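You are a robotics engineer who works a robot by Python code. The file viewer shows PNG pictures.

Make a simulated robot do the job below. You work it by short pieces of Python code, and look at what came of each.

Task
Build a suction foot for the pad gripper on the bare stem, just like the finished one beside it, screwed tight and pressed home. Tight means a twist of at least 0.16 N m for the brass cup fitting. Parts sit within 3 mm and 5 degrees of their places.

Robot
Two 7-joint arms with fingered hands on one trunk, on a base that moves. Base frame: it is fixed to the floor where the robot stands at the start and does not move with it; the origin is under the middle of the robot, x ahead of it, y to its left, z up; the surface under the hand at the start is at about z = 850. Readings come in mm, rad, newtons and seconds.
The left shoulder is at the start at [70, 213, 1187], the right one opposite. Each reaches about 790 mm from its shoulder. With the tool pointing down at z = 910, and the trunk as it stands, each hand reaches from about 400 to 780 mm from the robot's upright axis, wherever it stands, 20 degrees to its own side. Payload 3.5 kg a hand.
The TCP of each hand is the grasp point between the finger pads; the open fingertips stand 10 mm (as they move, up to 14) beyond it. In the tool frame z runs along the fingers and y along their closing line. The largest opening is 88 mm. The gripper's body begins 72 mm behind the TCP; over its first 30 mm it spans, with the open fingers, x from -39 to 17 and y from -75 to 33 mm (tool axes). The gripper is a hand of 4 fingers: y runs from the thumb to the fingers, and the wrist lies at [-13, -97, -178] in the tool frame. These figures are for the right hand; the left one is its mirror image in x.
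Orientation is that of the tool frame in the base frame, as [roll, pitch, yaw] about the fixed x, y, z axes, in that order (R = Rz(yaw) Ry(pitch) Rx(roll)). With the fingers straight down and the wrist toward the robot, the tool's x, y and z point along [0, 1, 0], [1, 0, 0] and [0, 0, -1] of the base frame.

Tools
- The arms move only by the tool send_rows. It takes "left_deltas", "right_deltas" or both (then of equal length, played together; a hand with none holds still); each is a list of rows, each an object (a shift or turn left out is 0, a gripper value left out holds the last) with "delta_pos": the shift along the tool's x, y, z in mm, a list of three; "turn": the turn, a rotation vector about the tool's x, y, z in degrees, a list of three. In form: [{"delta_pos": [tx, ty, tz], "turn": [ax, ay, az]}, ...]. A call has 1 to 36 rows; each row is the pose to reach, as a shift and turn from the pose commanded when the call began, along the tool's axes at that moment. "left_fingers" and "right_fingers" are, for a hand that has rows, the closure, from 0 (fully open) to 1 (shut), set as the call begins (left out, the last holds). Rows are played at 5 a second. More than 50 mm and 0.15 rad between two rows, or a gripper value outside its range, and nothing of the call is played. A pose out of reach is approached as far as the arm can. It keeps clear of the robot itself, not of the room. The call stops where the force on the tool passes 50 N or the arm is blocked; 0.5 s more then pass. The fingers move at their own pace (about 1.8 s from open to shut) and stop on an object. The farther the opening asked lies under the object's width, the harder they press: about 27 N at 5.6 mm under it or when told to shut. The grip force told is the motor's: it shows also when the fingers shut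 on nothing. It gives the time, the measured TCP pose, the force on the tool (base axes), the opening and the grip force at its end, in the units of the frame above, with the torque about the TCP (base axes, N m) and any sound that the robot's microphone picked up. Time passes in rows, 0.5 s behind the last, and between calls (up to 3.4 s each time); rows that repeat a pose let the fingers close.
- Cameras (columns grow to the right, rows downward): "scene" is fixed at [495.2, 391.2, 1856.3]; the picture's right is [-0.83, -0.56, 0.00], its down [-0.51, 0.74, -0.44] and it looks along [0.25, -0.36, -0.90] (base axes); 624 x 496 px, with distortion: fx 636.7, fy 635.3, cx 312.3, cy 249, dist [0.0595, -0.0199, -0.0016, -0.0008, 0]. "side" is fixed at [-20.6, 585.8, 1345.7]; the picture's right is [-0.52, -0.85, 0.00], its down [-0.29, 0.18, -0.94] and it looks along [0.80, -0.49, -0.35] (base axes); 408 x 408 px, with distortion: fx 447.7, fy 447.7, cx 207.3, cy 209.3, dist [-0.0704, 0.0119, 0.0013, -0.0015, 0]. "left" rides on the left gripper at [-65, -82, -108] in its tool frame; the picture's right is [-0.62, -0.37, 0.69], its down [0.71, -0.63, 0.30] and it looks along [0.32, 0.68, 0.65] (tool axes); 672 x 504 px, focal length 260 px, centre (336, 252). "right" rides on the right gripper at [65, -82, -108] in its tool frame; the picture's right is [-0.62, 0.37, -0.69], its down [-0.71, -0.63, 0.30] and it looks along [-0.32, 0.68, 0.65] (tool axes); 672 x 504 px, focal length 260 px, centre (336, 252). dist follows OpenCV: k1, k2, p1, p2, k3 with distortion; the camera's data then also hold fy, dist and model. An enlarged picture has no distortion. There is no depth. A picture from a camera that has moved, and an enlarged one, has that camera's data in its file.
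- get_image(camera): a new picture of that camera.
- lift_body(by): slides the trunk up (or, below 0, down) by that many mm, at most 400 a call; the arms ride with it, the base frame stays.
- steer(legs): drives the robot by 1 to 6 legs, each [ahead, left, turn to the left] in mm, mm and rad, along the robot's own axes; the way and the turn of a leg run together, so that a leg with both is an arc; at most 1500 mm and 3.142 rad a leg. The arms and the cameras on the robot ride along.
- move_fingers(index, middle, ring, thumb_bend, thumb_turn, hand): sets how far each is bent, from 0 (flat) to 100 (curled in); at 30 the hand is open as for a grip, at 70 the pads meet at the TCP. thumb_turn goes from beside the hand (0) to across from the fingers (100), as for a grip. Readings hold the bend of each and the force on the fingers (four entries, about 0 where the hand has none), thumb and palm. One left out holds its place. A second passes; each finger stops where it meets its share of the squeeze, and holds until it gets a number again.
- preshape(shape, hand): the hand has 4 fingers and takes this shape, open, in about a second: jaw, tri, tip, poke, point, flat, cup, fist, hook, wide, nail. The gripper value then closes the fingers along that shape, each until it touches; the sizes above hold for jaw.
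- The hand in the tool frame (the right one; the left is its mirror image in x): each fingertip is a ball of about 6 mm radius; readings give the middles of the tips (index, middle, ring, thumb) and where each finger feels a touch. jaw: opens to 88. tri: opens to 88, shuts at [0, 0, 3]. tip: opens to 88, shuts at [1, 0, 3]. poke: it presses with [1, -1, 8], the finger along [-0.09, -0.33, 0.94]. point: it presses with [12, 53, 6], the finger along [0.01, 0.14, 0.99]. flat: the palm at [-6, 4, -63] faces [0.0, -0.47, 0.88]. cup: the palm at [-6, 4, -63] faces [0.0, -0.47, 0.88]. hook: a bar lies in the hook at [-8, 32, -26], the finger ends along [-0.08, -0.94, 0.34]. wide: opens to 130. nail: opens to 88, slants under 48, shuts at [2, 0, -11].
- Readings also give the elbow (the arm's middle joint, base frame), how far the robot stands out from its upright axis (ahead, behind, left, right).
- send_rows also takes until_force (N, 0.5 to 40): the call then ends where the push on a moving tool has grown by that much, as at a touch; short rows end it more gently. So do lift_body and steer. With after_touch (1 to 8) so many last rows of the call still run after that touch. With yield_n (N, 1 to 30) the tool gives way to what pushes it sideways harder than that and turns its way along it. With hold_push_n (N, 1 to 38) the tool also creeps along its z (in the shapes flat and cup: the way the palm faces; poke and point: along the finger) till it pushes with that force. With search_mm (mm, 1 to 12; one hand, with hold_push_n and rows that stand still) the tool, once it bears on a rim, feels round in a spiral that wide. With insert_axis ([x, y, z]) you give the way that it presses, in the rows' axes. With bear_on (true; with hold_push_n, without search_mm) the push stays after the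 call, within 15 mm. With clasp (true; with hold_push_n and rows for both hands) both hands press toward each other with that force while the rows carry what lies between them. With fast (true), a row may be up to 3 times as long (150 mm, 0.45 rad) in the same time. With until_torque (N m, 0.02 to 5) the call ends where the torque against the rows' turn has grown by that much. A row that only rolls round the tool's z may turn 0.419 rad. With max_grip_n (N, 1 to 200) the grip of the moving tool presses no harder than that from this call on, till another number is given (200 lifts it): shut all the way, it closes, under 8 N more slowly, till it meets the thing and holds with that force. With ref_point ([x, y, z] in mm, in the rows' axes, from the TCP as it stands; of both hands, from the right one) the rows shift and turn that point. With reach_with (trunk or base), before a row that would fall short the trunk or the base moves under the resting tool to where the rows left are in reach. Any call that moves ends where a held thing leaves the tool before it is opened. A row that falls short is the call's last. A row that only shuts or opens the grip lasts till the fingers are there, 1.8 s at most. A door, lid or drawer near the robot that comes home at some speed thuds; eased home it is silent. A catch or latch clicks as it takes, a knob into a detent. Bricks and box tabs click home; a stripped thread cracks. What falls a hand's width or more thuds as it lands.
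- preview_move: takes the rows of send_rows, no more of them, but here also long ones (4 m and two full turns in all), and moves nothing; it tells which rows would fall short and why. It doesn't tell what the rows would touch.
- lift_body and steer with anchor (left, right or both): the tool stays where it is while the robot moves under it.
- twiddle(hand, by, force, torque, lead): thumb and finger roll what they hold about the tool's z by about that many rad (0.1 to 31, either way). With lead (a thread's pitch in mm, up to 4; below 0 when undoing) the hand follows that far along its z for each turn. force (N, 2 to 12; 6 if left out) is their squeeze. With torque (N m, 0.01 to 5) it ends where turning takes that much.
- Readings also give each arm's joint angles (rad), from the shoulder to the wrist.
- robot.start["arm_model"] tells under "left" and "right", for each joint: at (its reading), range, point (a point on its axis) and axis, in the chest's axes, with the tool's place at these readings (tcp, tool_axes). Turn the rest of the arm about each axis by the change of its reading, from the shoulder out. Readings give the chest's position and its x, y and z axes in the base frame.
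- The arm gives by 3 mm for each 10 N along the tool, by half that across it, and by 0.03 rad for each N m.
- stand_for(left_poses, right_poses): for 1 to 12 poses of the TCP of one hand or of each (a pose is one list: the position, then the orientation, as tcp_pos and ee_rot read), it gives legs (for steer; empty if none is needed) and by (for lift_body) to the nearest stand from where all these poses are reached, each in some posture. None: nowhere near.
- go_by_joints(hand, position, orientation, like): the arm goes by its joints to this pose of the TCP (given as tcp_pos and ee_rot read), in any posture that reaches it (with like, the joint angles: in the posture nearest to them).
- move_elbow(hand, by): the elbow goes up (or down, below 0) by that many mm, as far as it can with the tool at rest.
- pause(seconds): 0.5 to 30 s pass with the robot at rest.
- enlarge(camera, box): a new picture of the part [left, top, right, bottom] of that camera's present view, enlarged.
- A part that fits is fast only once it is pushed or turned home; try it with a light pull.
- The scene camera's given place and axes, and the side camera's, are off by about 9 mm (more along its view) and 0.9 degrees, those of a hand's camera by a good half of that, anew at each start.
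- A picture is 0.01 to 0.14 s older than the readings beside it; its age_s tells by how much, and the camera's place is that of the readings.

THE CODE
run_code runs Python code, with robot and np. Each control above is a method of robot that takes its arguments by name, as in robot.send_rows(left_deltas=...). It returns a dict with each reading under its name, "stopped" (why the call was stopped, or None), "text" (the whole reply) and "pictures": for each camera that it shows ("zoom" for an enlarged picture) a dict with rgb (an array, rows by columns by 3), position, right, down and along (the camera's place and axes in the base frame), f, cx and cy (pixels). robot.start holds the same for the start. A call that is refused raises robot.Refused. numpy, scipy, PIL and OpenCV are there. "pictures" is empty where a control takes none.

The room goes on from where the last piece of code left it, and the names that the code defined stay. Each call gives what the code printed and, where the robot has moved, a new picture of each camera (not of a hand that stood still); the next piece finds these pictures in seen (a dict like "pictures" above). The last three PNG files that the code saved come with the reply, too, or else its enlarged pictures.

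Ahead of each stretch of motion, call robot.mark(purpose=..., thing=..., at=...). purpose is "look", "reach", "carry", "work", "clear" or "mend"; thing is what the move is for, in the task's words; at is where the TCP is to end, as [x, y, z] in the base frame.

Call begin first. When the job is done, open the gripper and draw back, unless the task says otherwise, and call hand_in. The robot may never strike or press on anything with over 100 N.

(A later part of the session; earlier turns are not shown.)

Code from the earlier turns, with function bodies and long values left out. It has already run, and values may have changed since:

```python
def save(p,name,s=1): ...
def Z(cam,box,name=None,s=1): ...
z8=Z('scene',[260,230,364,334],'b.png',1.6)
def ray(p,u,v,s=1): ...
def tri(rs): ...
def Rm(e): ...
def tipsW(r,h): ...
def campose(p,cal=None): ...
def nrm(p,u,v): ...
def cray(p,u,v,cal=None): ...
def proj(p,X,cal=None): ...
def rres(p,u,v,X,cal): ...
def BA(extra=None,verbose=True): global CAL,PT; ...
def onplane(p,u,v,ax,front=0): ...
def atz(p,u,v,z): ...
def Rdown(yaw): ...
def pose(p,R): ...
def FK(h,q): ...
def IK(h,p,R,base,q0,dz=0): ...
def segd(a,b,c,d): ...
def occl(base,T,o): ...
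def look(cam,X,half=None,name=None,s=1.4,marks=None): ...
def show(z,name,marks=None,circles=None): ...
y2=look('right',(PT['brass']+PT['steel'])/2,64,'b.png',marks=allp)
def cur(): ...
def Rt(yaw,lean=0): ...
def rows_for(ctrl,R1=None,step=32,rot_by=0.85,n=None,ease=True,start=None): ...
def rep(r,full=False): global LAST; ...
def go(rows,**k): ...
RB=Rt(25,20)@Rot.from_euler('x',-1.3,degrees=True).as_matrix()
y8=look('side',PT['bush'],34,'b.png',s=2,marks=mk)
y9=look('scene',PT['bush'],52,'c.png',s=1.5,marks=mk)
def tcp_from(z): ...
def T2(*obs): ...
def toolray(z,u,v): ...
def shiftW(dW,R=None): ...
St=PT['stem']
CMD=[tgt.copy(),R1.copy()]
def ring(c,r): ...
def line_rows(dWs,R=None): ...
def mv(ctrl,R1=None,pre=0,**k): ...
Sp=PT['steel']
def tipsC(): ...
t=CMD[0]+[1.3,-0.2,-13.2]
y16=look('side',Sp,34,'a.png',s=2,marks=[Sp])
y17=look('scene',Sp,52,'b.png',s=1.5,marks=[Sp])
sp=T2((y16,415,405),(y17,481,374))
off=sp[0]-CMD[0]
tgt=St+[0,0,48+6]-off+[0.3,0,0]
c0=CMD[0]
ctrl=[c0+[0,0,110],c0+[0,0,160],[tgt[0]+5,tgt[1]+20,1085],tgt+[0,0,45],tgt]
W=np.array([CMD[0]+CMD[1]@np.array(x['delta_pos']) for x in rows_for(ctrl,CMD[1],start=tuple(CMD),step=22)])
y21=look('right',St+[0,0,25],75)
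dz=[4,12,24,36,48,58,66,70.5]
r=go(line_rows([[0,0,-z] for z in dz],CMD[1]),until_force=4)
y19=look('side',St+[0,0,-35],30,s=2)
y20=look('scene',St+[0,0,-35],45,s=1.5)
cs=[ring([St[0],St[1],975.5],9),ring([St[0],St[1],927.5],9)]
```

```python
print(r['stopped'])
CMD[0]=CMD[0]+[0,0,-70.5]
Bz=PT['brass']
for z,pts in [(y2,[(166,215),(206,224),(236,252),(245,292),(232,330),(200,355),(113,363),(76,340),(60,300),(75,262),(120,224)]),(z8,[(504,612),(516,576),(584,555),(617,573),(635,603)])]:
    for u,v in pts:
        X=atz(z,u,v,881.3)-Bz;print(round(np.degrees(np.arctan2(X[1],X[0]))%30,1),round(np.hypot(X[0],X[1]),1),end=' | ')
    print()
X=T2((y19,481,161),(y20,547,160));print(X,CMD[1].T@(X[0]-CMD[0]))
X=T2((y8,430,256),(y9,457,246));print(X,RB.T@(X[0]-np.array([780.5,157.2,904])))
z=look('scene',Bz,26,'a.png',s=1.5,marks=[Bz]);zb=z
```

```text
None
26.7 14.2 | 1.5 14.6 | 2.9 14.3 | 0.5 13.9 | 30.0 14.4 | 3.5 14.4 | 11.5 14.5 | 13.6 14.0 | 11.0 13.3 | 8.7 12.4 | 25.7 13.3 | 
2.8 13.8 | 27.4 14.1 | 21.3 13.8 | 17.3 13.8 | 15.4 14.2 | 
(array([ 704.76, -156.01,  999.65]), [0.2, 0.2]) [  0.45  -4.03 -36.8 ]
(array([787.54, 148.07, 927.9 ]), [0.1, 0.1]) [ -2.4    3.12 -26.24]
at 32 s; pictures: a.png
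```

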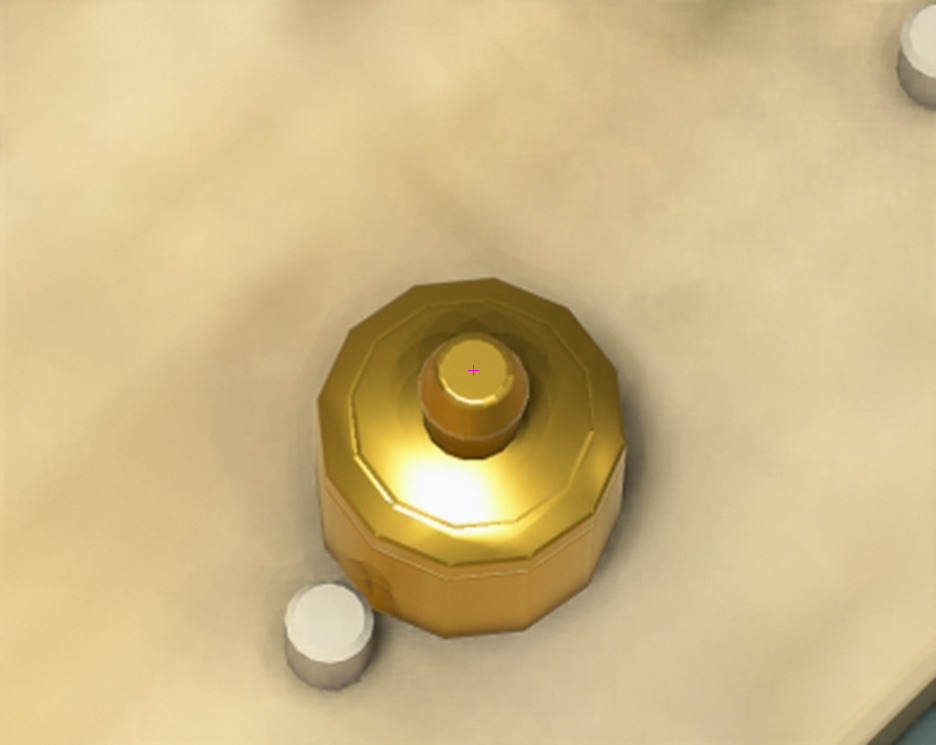

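```python
V=np.array([atz(zb,u,v,882) for u,v in [(318,403),(349,330),(415,286),(495,278),(568,308),(616,371),(625,448),(595,518),(530,558),(447,563),(372,535),(325,476)]])
c=V.mean(0);a=np.arctan2(*(V-c)[:,[1,0]].T);ang=np.degrees(np.angle(np.exp(12j*a).mean())/12)
print(c,Bz,ang,np.hypot(*(V-c)[:,:2].T).mean())
yawB=(ang+15+10)%30-10;print('yaw',yawB)
RBr=Rt(yawB,0)
tgtB=np.array([Bz[0],Bz[1],874.5])-RBr@np.array([0.6,-2,2.6])
hov=tgtB+[0,0,16]
c0=CMD[0]
ctrl=[c0+[0,0,80],c0+[0,0,110],[hov[0],hov[1],1030],hov+[0,0,70],hov]
mv(ctrl,RBr,step=26,dry=True)
```

```text
[684.43  74.89 882.  ] [684.53  74.81 894.81] -4.096040400725175 13.924808122455879
yaw 10.903959599274824
[[ 710. -144.  975.]
 [ 709. -143.  992.]
 [ 709. -137. 1015.]
 [ 707. -118. 1033.]
 [ 704.  -87. 1038.]
 [ 700.  -54. 1035.]
 [ 697.  -21. 1025.]
 [ 693.   10. 1010.]
 [ 691.   37.  991.]
 [ 688.   57.  968.]
 [ 687.   69.  943.]
 [ 687.   74.  920.]
 [ 687.   75.  903.]
 [ 687.   75.  893.]]
every row is in reach
right fingertips at the last pose, as now bent (base frame): [[695.0, 78.0, 890.0], [685.0, 68.0, 943.0], [686.0, 54.0, 948.0], [671.0, 73.0, 891.0]]
at 32 s; pictures: scene, side
```

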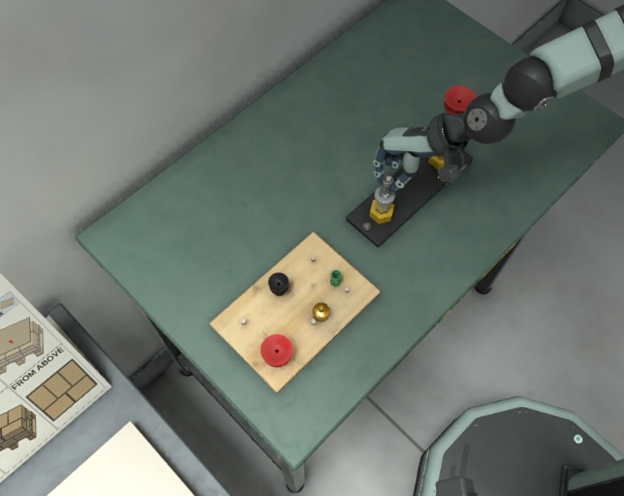

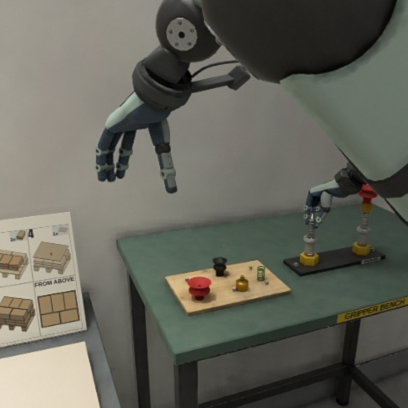

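```python
robot.mark(purpose='clear',thing='steel spring',at=CMD[0].round(1).tolist())
r=robot.send_rows(right_deltas=[{'delta_pos':[0,0,0]}],right_fingers=0.48);LAST=r;print(r['t'],r['right_gripper_width'],r['right_contact_force'],r['stopped'])
assert r['right_gripper_width']>25
robot.mark(purpose='reach',thing='brass cup fitting',at=hov.round(1).tolist())
r=mv(ctrl,RBr,step=26)
T=tipsC();mk=[Bz,T[0],T[3]];print(T[[0,3]])
y22=look('side',Bz,34,'a.png',s=2,marks=mk);y23=look('scene',Bz,52,'b.png',s=1.5,marks=mk);y24=look('right',Bz,75,'c.png')
for z in (y22,y23): print(proj(z,np.array(mk)).round().tolist())
```

```text
33.3 45.5 [0.3, -0.5, -0.3] None
t: 37.1
right_tcp_pos: [686.0, 73.9, 894.0]
right_ee_rot: [3.138, 0.002, 1.758]
right_contact_force: [-0.5, 0.1, 0.4]
right_torque: [-0.02, 0.01, -0.02]
right_gripper_width: 45.7
right_grasp_force: 0.0
right_bend: [49.0, 93.0, 95.0, 49.0, 100.0]
right_finger forces: [0.1, 0.0, 0.0, 0.1, 0.0, 0.1]
right_fingertips: [[0.5, 29.0, 4.3], [-7.0, -3.2, -40.0], [-21.1, -5.9, -47.4], [0.8, -30.4, 2.9]]
right_joint angles: [2.021, 0.12, 0.663, 1.723, 0.754, 0.319, 0.113]
right joints allow a turn about the tool's z of: [1.222, -2.618]
cmd [686.61  74.6  893.1 ]
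[[714.99  80.58 888.8 ]
 [656.61  69.64 890.2 ]]
[[409.0, 407.0], [286.0, 377.0], [525.0, 487.0]]
[[471.0, 372.0], [312.0, 317.0], [616.0, 443.0]]
at 37 s; pictures: scene, right, side, a.png, b.png, c.png
```

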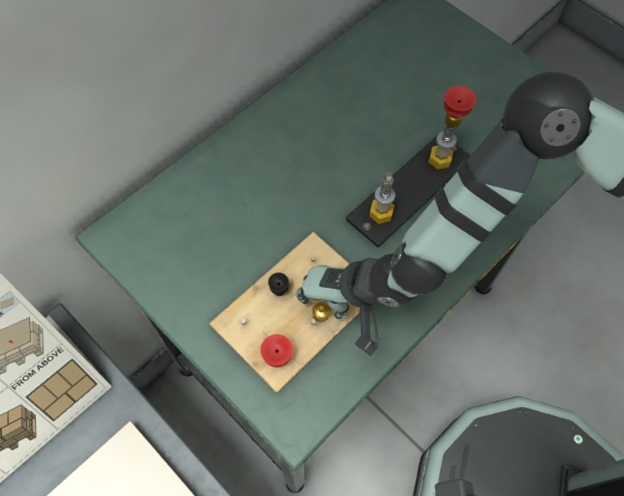

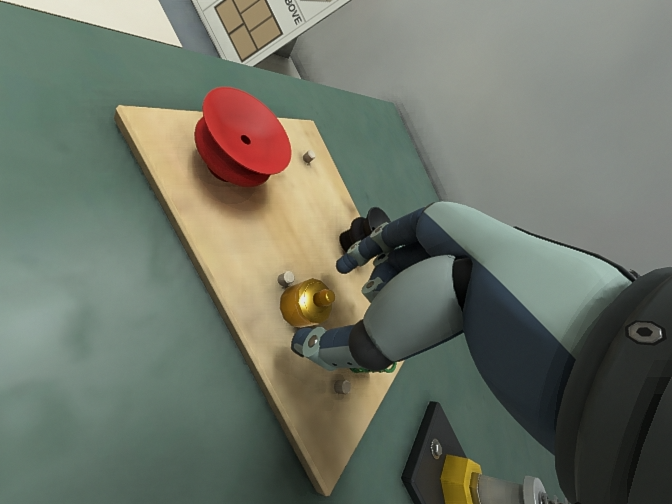

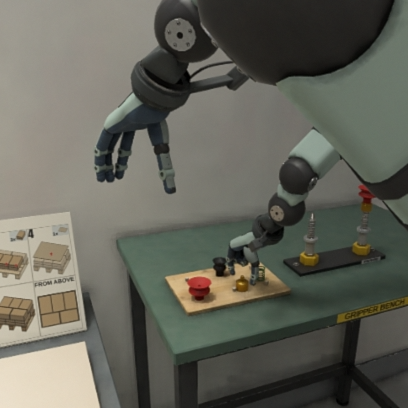

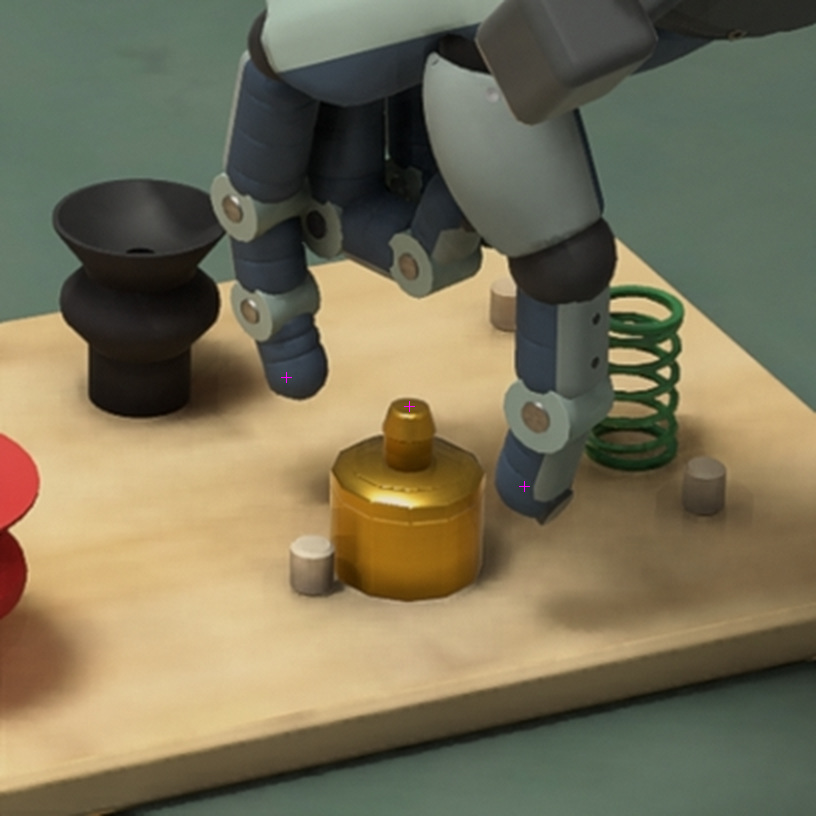

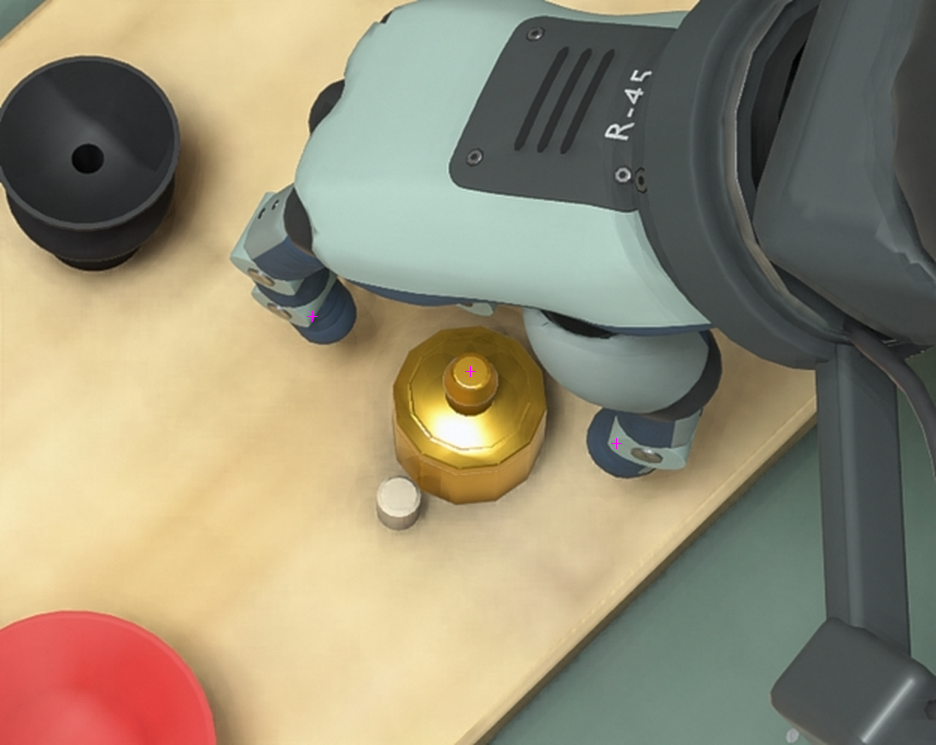

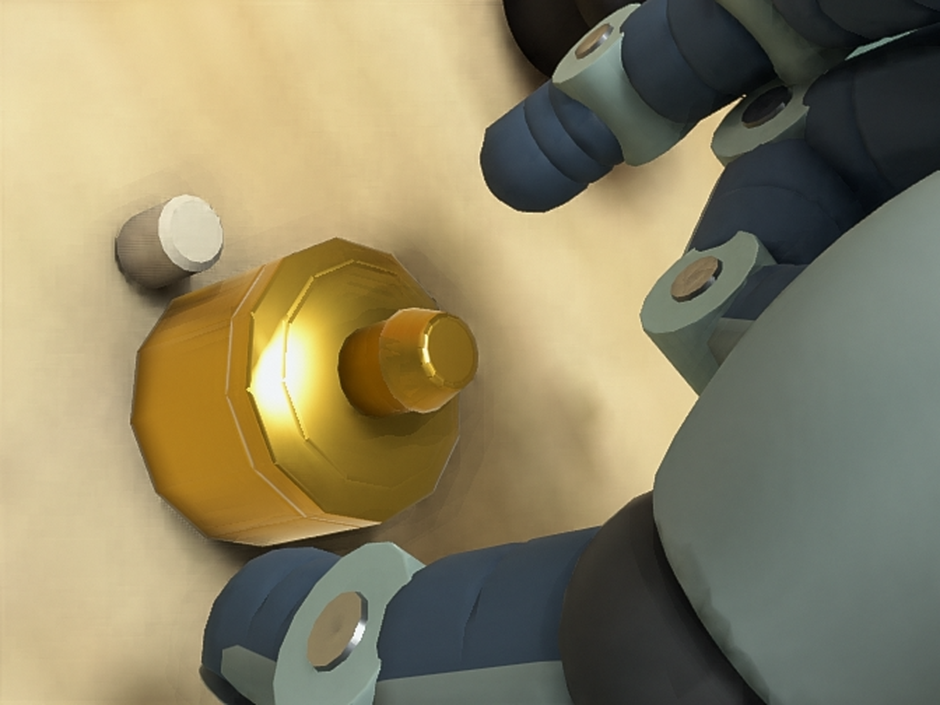

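```python
ti=T2((y22,297,368),(y23,324,313));tt=T2((y22,529,485),(y23,621,443));bz=T2((y22,410,406),(y23,471,372))
print(ti,tt,bz);mid=(ti[0]+tt[0])/2
d=np.r_[bz[0][:2],874.3]+0.8*RBr[:,1]-mid;print(d)
t=CMD[0]+d
robot.mark(purpose='reach',thing='brass cup fitting',at=t.round(1).tolist())
r=mv([t],n=3)
r=go([{'delta_pos':[0,0,0]}],right_fingers=1.0,max_grip_n=10)
y22=look('side',Bz,34,'a.png',s=2,marks=[Bz]);y23=look('scene',Bz,52,'b.png',s=1.5,marks=[Bz]);y24=look('right',Bz,75,'c.png')
```

```text
(array([713.14,  79.5 , 891.23]), [0.0, 0.0]) (array([655.87,  69.26, 890.77]), [0.0, 0.0]) (array([684.38,  74.8 , 895.05]), [0.1, 0.1])
[  0.67   0.57 -16.7 ]
t: 38.2
right_tcp_pos: [688.2, 76.0, 875.6]
right_ee_rot: [3.138, 0.002, 1.758]
right_contact_force: [-0.4, 0.5, 0.1]
right_torque: [-0.01, 0.04, -0.02]
right_gripper_width: 45.7
right_grasp_force: 0.0
right_bend: [49.0, 93.0, 95.0, 49.0, 100.0]
right_finger forces: [0.1, 0.0, 0.1, 0.0, 0.0, 0.1]
right_fingertips: [[0.5, 29.0, 4.3], [-7.0, -3.2, -40.0], [-21.1, -5.9, -47.4], [0.8, -30.4, 2.9]]
right_joint angles: [1.976, 0.106, 0.648, 1.691, 0.735, 0.339, 0.108]
right joints allow a turn about the tool's z of: [1.222, -2.618]
cmd [687.27  75.17 876.4 ]
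t: 39.9
right_tcp_pos: [688.2, 76.1, 875.4]
right_ee_rot: [3.138, 0.002, 1.758]
right_contact_force: [-0.5, -0.8, 0.5]
right_mean force: [-0.19, -0.11, -0.01]
right_torque: [-0.02, 0.01, -0.03]
right_gripper_width: 20.1
right_grasp_force: 10.6
right_bend: [62.0, 96.0, 98.0, 58.0, 100.0]
right_finger forces: [9.4, 0.0, 0.0, 0.1, 9.3, 0.1]
right_fingertips: [[-0.2, 13.1, 2.9], [-7.1, -3.3, -43.8], [-21.3, -6.0, -50.3], [0.3, -19.4, 2.0]]
right_touch: [[0.6, 9.9, 3.1], -, -, [0.3, -16.0, 2.1]]
right_joint angles: [1.976, 0.106, 0.648, 1.691, 0.735, 0.34, 0.108]
right joints allow a turn about the tool's z of: [1.222, -2.618]
at 40 s; pictures: scene, right, side, a.png, b.png, c.png
```

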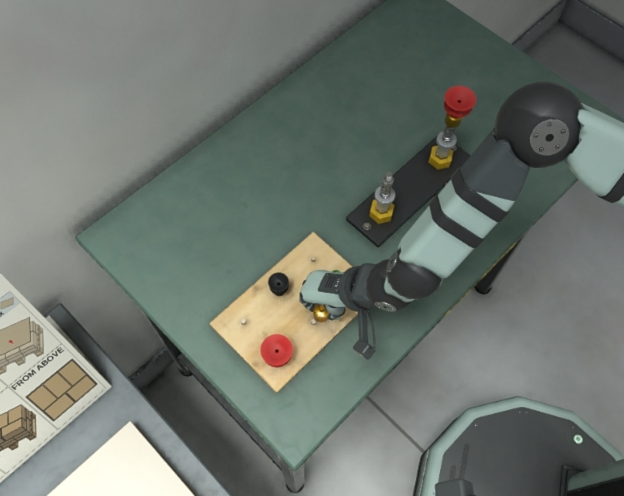

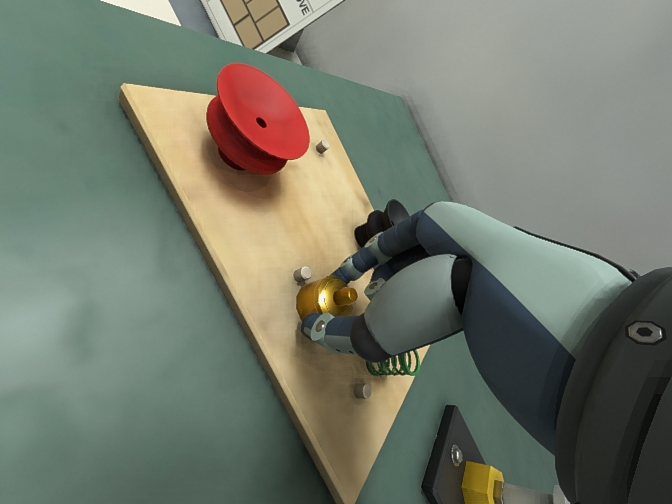

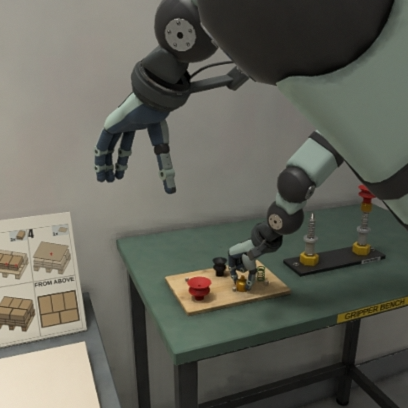

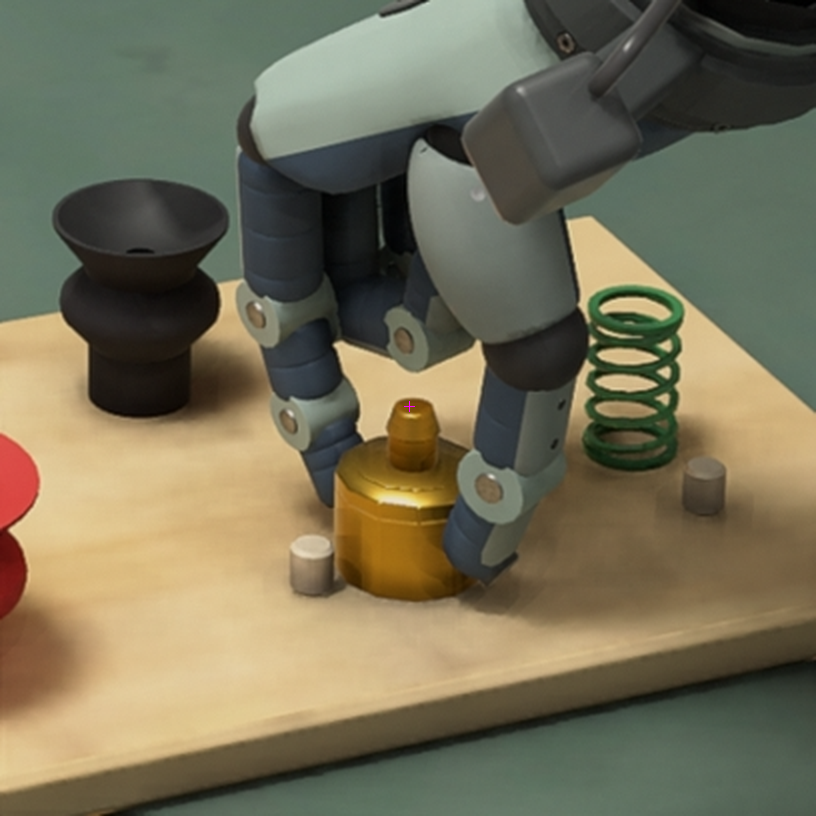

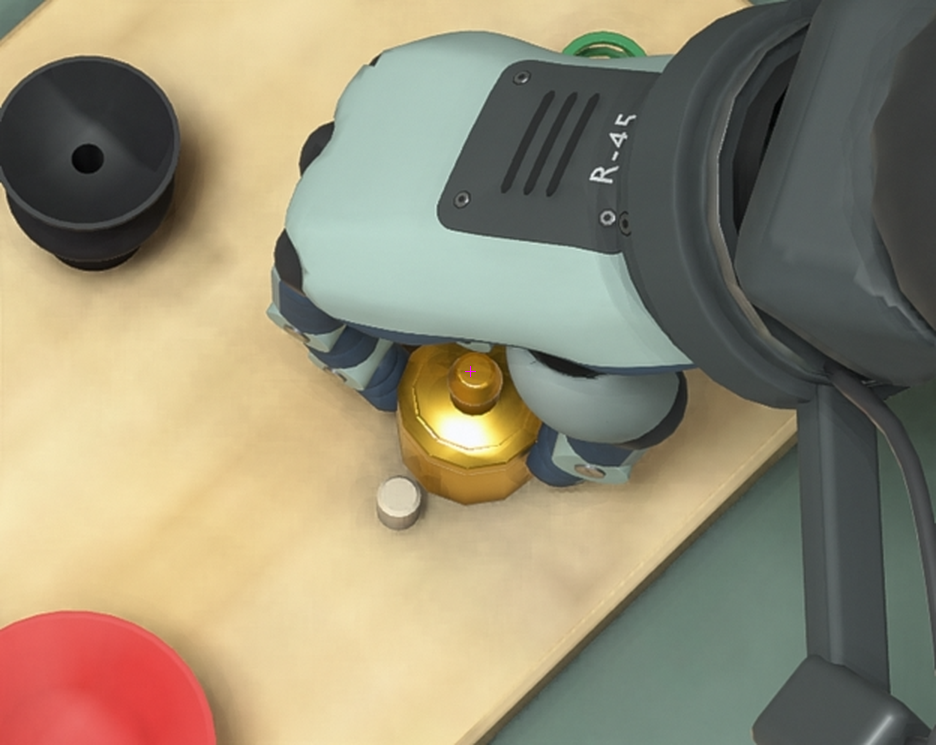

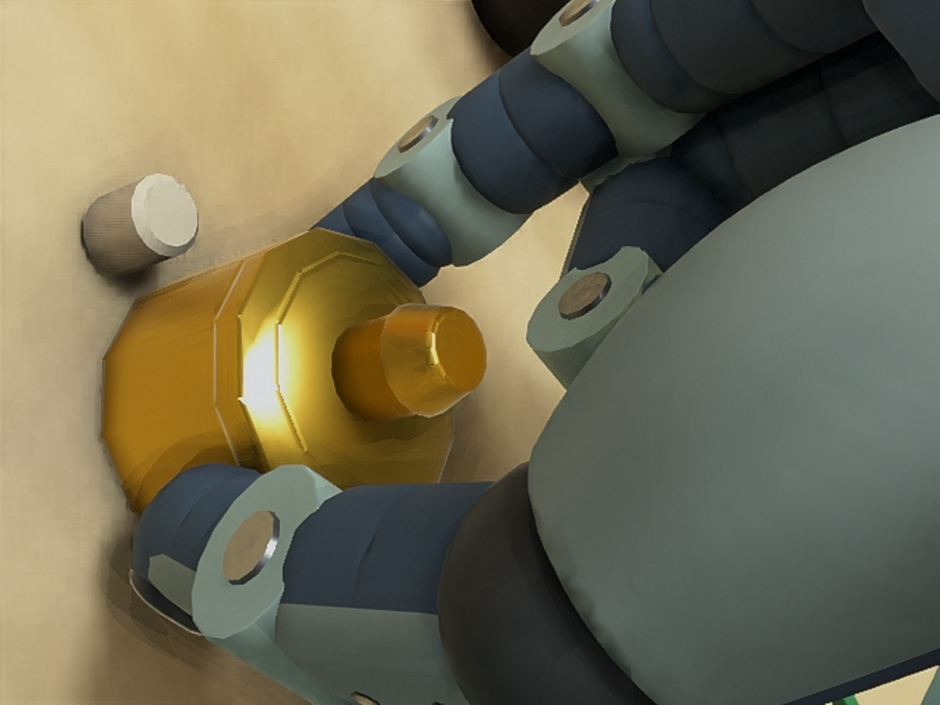

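```python
bz=T2((y22,414,406),(y23,476,372));print(bz)
off=bz[0]-CMD[0];print(off)
tgt=St+[0.3,0.2,36.2]-off
c0=CMD[0]
ctrl=[c0+[0,0,110],c0+[0,0,160],[tgt[0]-2,tgt[1]+25,1060],tgt+[0,0,45],tgt]
robot.mark(purpose='carry',thing='brass cup fitting',at=tgt.round(1).tolist())
W=np.array([CMD[0]+CMD[1]@np.array(x['delta_pos']) for x in rows_for(ctrl,CMD[1],start=tuple(CMD),step=24)]);print(W.round())
r=mv(ctrl,step=24)
y25=look('side',St+[0,0,12],20,s=2);y26=look('scene',St+[0,0,12],34,s=1.5);y27=look('right',St+[0,0,12],75)
cs=[ring(St+[0,0,36.2],3.2),ring(St+[0,0,4],13.9),ring(St,4)]
show(y25,'a.png',circles=cs);show(y26,'b.png',circles=cs);show(y27,'c.png')
```

```text
(array([683.63,  74.41, 895.29]), [0.0, 0.0])
[-3.64 -0.76 18.89]
[[ 687.   75.  885.]
 [ 687.   75.  900.]
 [ 687.   74.  920.]
 [ 688.   71.  944.]
 [ 689.   61.  970.]
 [ 690.   44.  994.]
 [ 693.   20. 1013.]
 [ 696.   -8. 1027.]
 [ 699.  -38. 1036.]
 [ 702.  -67. 1042.]
 [ 704.  -94. 1043.]
 [ 707. -118. 1041.]
 [ 708. -135. 1031.]
 [ 709. -141. 1017.]
 [ 709. -141. 1008.]]
t: 43.4
right_tcp_pos: [707.9, -142.3, 1008.1]
right_ee_rot: [3.138, 0.0, 1.76]
right_contact_force: [-0.3, -0.2, -1.4]
right_torque: [0.02, -0.04, -0.02]
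right_gripper_width: 20.5
right_grasp_force: 10.3
right_bend: [62.0, 100.0, 100.0, 58.0, 100.0]
right_finger forces: [9.9, 0.0, 0.0, 0.0, 9.7, 0.0]
right_fingertips: [[1.5, 14.7, 2.4], [-6.8, -2.2, -48.9], [-21.2, -3.5, -56.6], [1.8, -19.5, 3.1]]
right_touch: [[0.6, 11.4, 3.0], -, -, [1.0, -15.7, 2.3]]
right_joint angles: [2.569, 0.827, 0.405, 2.046, 0.728, 0.188, -0.445]
right joints allow a turn about the tool's z of: [4.014, -4.014]
cmd [ 708.9  -141.36 1008.32]
at 43 s; pictures: scene, right, side, a.png, b.png, c.png
```

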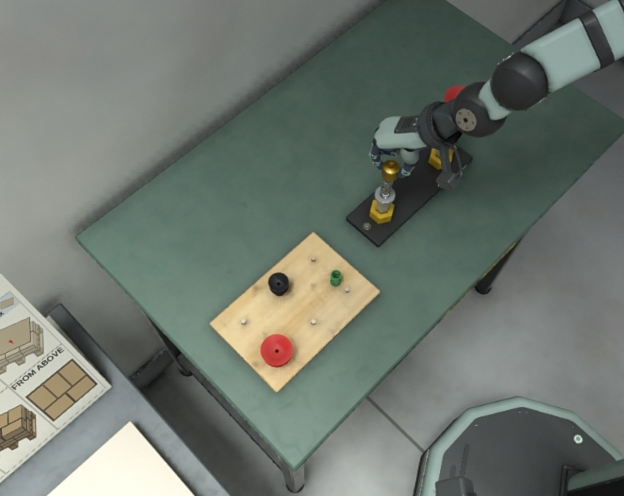

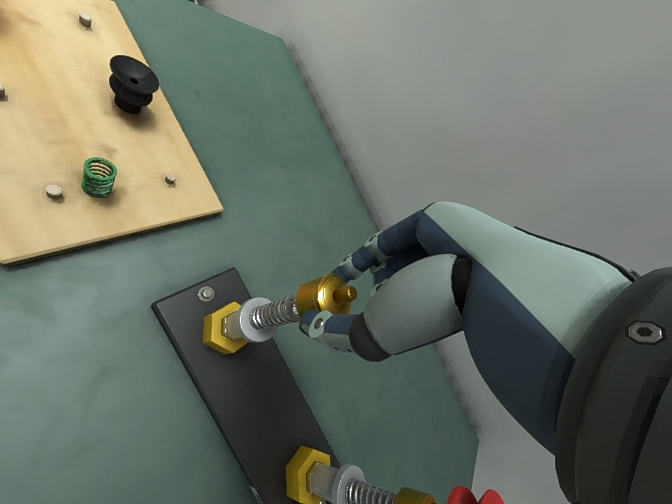

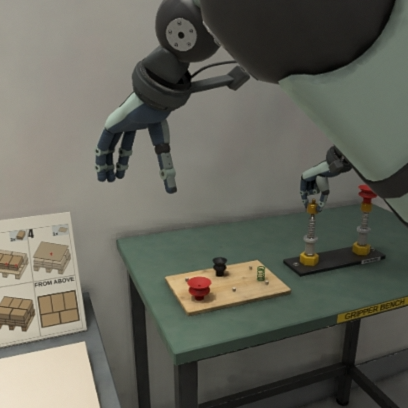

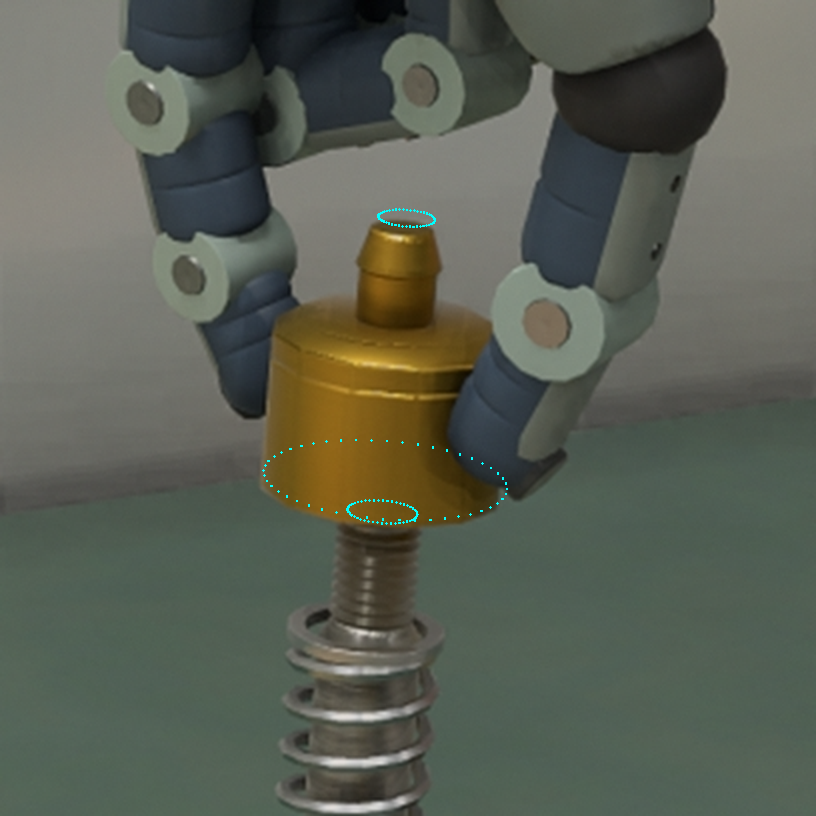

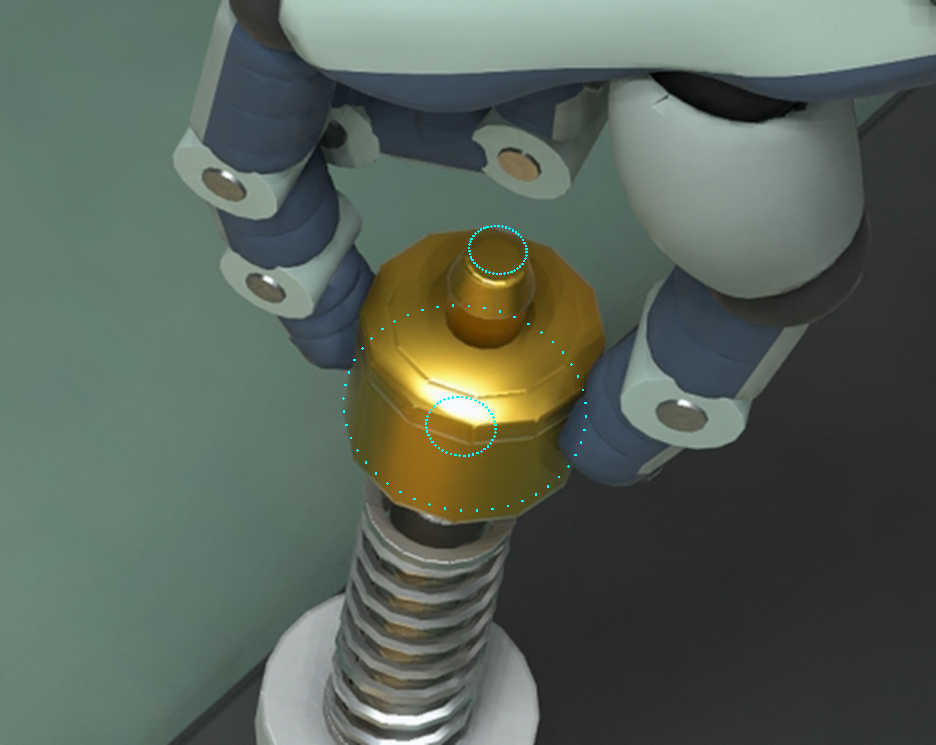

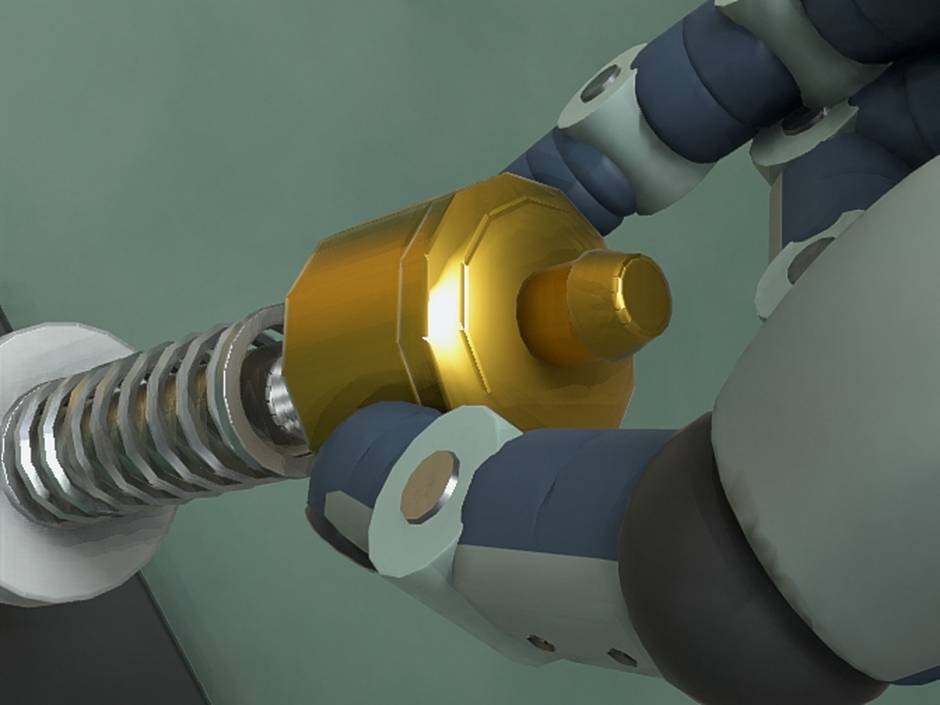

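```python
bz=T2((y25,403,226),(y26,497,256));print(bz,bz[0]-St)
print('stem lateral in side',onplane(y25,376,580,St),onplane(y25,364,760,St),'brass bottom',onplane(y25,383,487,St))
robot.mark(purpose='carry',thing='brass cup fitting',at=(CMD[0]+[0,0,-7]).round(1).tolist())
r=go(line_rows([[0,0,-z] for z in (2,4,6,8,10,12,14)],CMD[1]),until_force=3)
y25=look('side',St+[0,0,12],20,s=2);y26=look('scene',St+[0,0,12],34,s=1.5)
cs=[ring(St+[0,0,32.2],3.2),ring(St+[0,0,0],13.9)]
show(y25,'a.png',circles=cs);show(y26,'b.png',circles=cs)
```

```text
(array([ 704.91, -141.99, 1026.38]), [0.1, 0.1]) [-0.05  0.33 35.36]
stem lateral in side [ -0.1 982.5] [  0.2 959.8] brass bottom [ -0.2 994.1]
t: 44.8
right_tcp_pos: [708.0, -141.5, 1003.8]
right_ee_rot: [3.138, -0.001, 1.759]
right_contact_force: [0.6, 0.8, -1.1]
right_torque: [0.01, 0.01, 0.01]
right_gripper_width: 20.4
right_grasp_force: 9.8
right_bend: [62.0, 100.0, 100.0, 58.0, 100.0]
right_finger forces: [10.1, 0.0, 0.1, 0.0, 10.1, 0.0]
right_fingertips: [[1.5, 14.7, 2.4], [-6.8, -2.2, -48.9], [-21.2, -3.5, -56.6], [0.8, -19.2, 1.4]]
right_touch: [[1.2, 11.3, 3.5], -, -, [-0.2, -14.8, 2.0]]
right_joint angles: [2.555, 0.826, 0.405, 2.044, 0.719, 0.199, -0.443]
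right joints allow a turn about the tool's z of: [4.014, -4.014]
stopped in row 5 (right hand): the force on the tool changed by as much as was asked; the commanded pose now lies on the row's line, as far along as the tool got
STOPPED stopped in row 5 (right hand): the force on the tool changed by as much as was asked; the commanded pose now lies on the row's line, as far along as the tool got
at 45 s; pictures: scene, right, side, a.png, b.png
```

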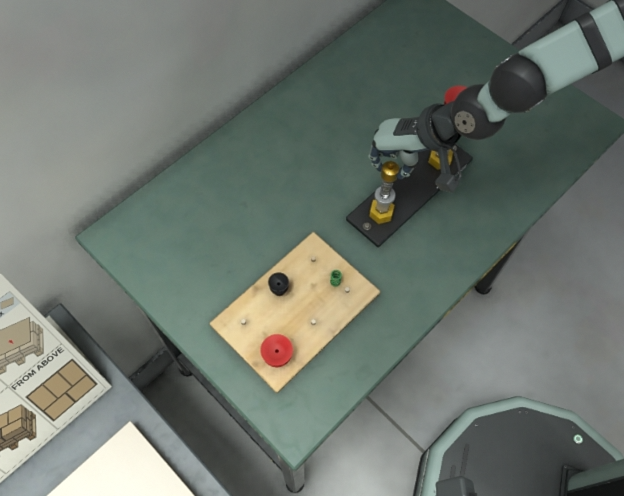

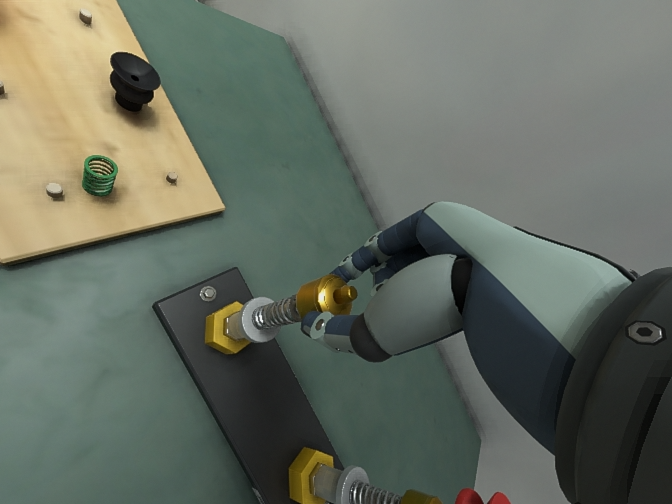

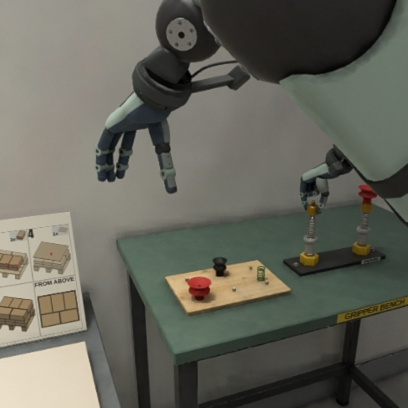

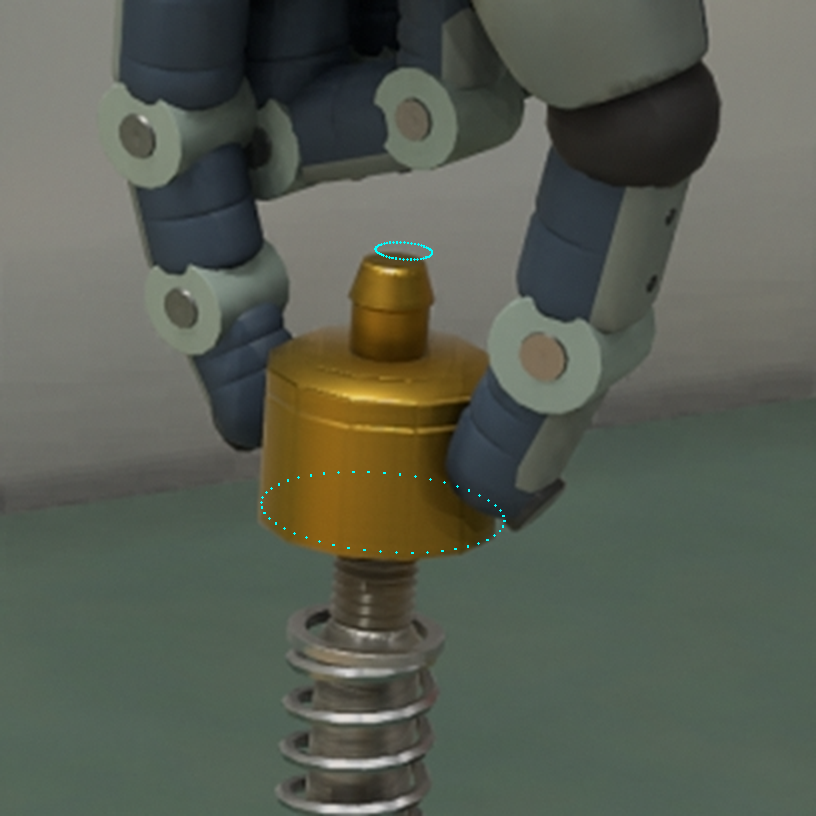

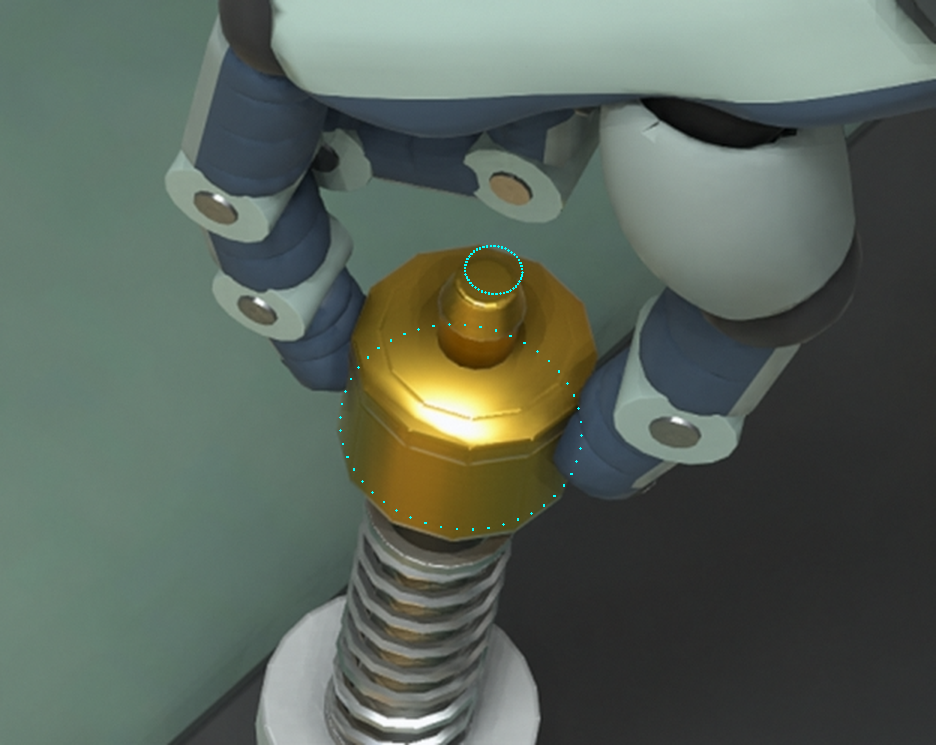

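```python
def barb():
    a=look('side',St+[0,0,12],20,s=2);b=look('scene',St+[0,0,12],34,s=1.5);return a,b
bz=T2((y25,396,259),(y26,489,279));print(bz,bz[0]-St)
robot.mark(purpose='work',thing='brass cup fitting',at=[708.3,-141.7,1002])
dd=[-0.3,-0.4,0]
r=go(line_rows([dd,dd,dd],CMD[1]),hold_push_n=3,bear_on=True)
y25,y26=barb()
cs=[ring(St+[0,0,30.2],3.2),ring(St+[0,0,-2],13.9)]
show(y25,'a.png',circles=cs);show(y26,'b.png',circles=cs)
```

```text
(array([ 705.03, -141.4 , 1022.41]), [0.1, 0.1]) [ 0.07  0.92 31.4 ]
t: 45.6
right_tcp_pos: [709.1, -141.8, 1000.1]
right_ee_rot: [3.138, -0.001, 1.759]
right_contact_force: [0.3, 0.2, -0.7]
right_mean force: [0.47, -0.08, -0.91]
right_still pressing with: 3
right_torque: [0.01, 0.01, 0.0]
right_gripper_width: 20.4
right_grasp_force: 10.1
right_bend: [62.0, 100.0, 100.0, 58.0, 100.0]
right_finger forces: [10.1, 0.0, 0.1, 0.0, 10.0, 0.1]
right_fingertips: [[1.5, 14.7, 2.4], [-6.8, -2.2, -48.9], [-21.2, -3.5, -56.6], [0.8, -19.2, 1.4]]
right_touch: [[0.8, 11.1, 2.7], -, -, [0.3, -15.3, 2.1]]
right_joint angles: [2.55, 0.827, 0.401, 2.046, 0.714, 0.206, -0.445]
right joints allow a turn about the tool's z of: [4.014, -4.014]
at 46 s; pictures: scene, right, side, a.png, b.png
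```

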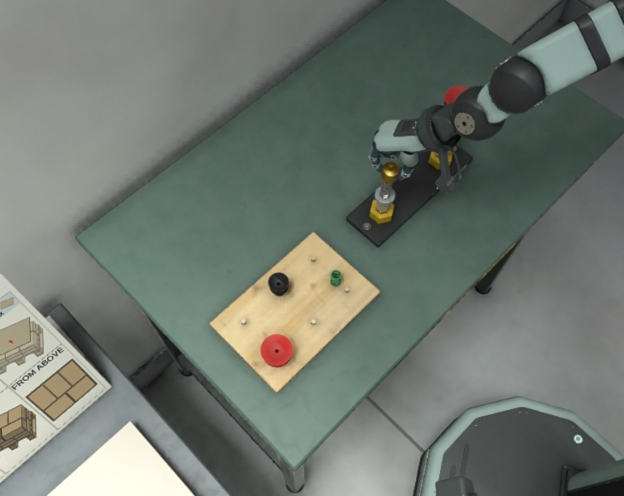

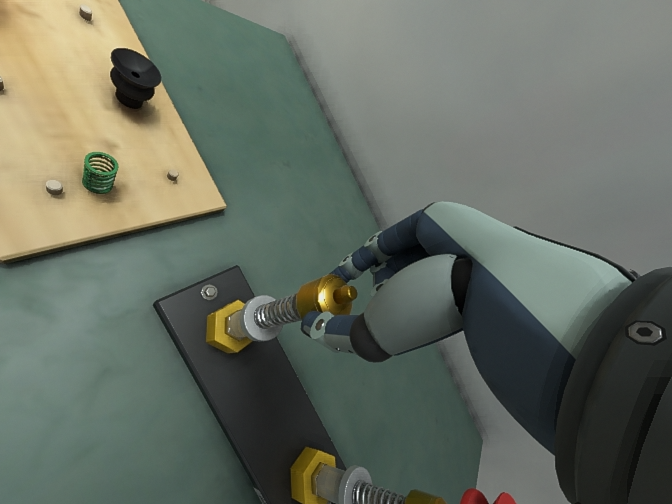

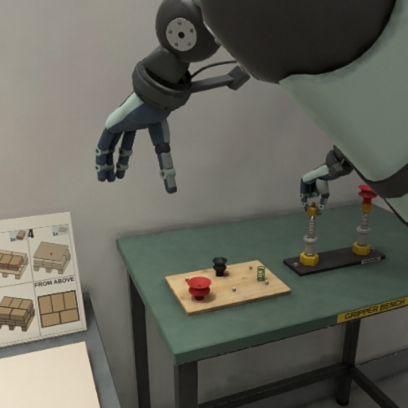

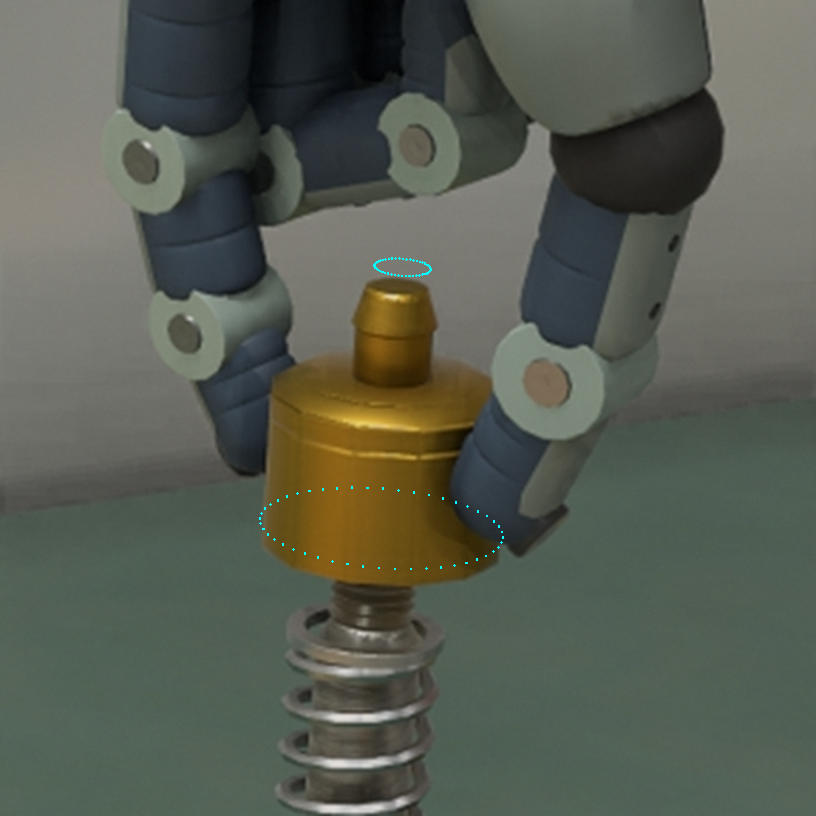

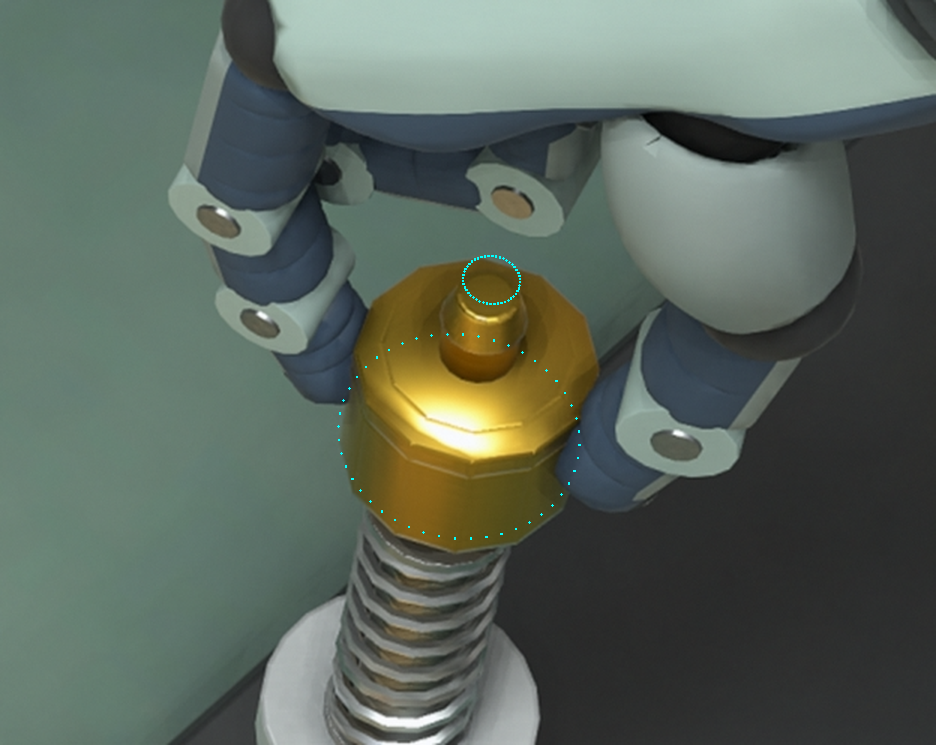

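```python
r=robot.pause(seconds=0.8);rep(r)
y25,y26=barb()
cs=[ring(St+[0,0,26.2],3.2),ring(St+[0,0,-6],13.9)]
show(y25,'a.png',circles=cs);show(y26,'b.png',circles=cs)
```

```text
t: 46.4
right_tcp_pos: [708.5, -141.6, 998.8]
right_ee_rot: [3.138, -0.001, 1.759]
right_contact_force: [1.3, -0.5, -1.2]
right_mean force: [0.3, 0.04, -0.87]
right_still pressing with: 3
right_torque: [-0.01, -0.01, -0.02]
right_gripper_width: 20.4
right_grasp_force: 10.1
right_bend: [62.0, 100.0, 100.0, 58.0, 100.0]
right_finger forces: [10.1, 0.1, 0.0, 0.1, 10.0, 0.1]
right_fingertips: [[1.5, 14.7, 2.4], [-6.8, -2.2, -48.9], [-21.2, -3.5, -56.6], [0.8, -19.2, 1.4]]
right_touch: [[0.6, 11.4, 2.7], -, -, [-0.2, -14.9, 2.6]]
right_joint angles: [2.543, 0.827, 0.4, 2.044, 0.709, 0.211, -0.449]
at 46 s; pictures: scene, side, a.png, b.png
```

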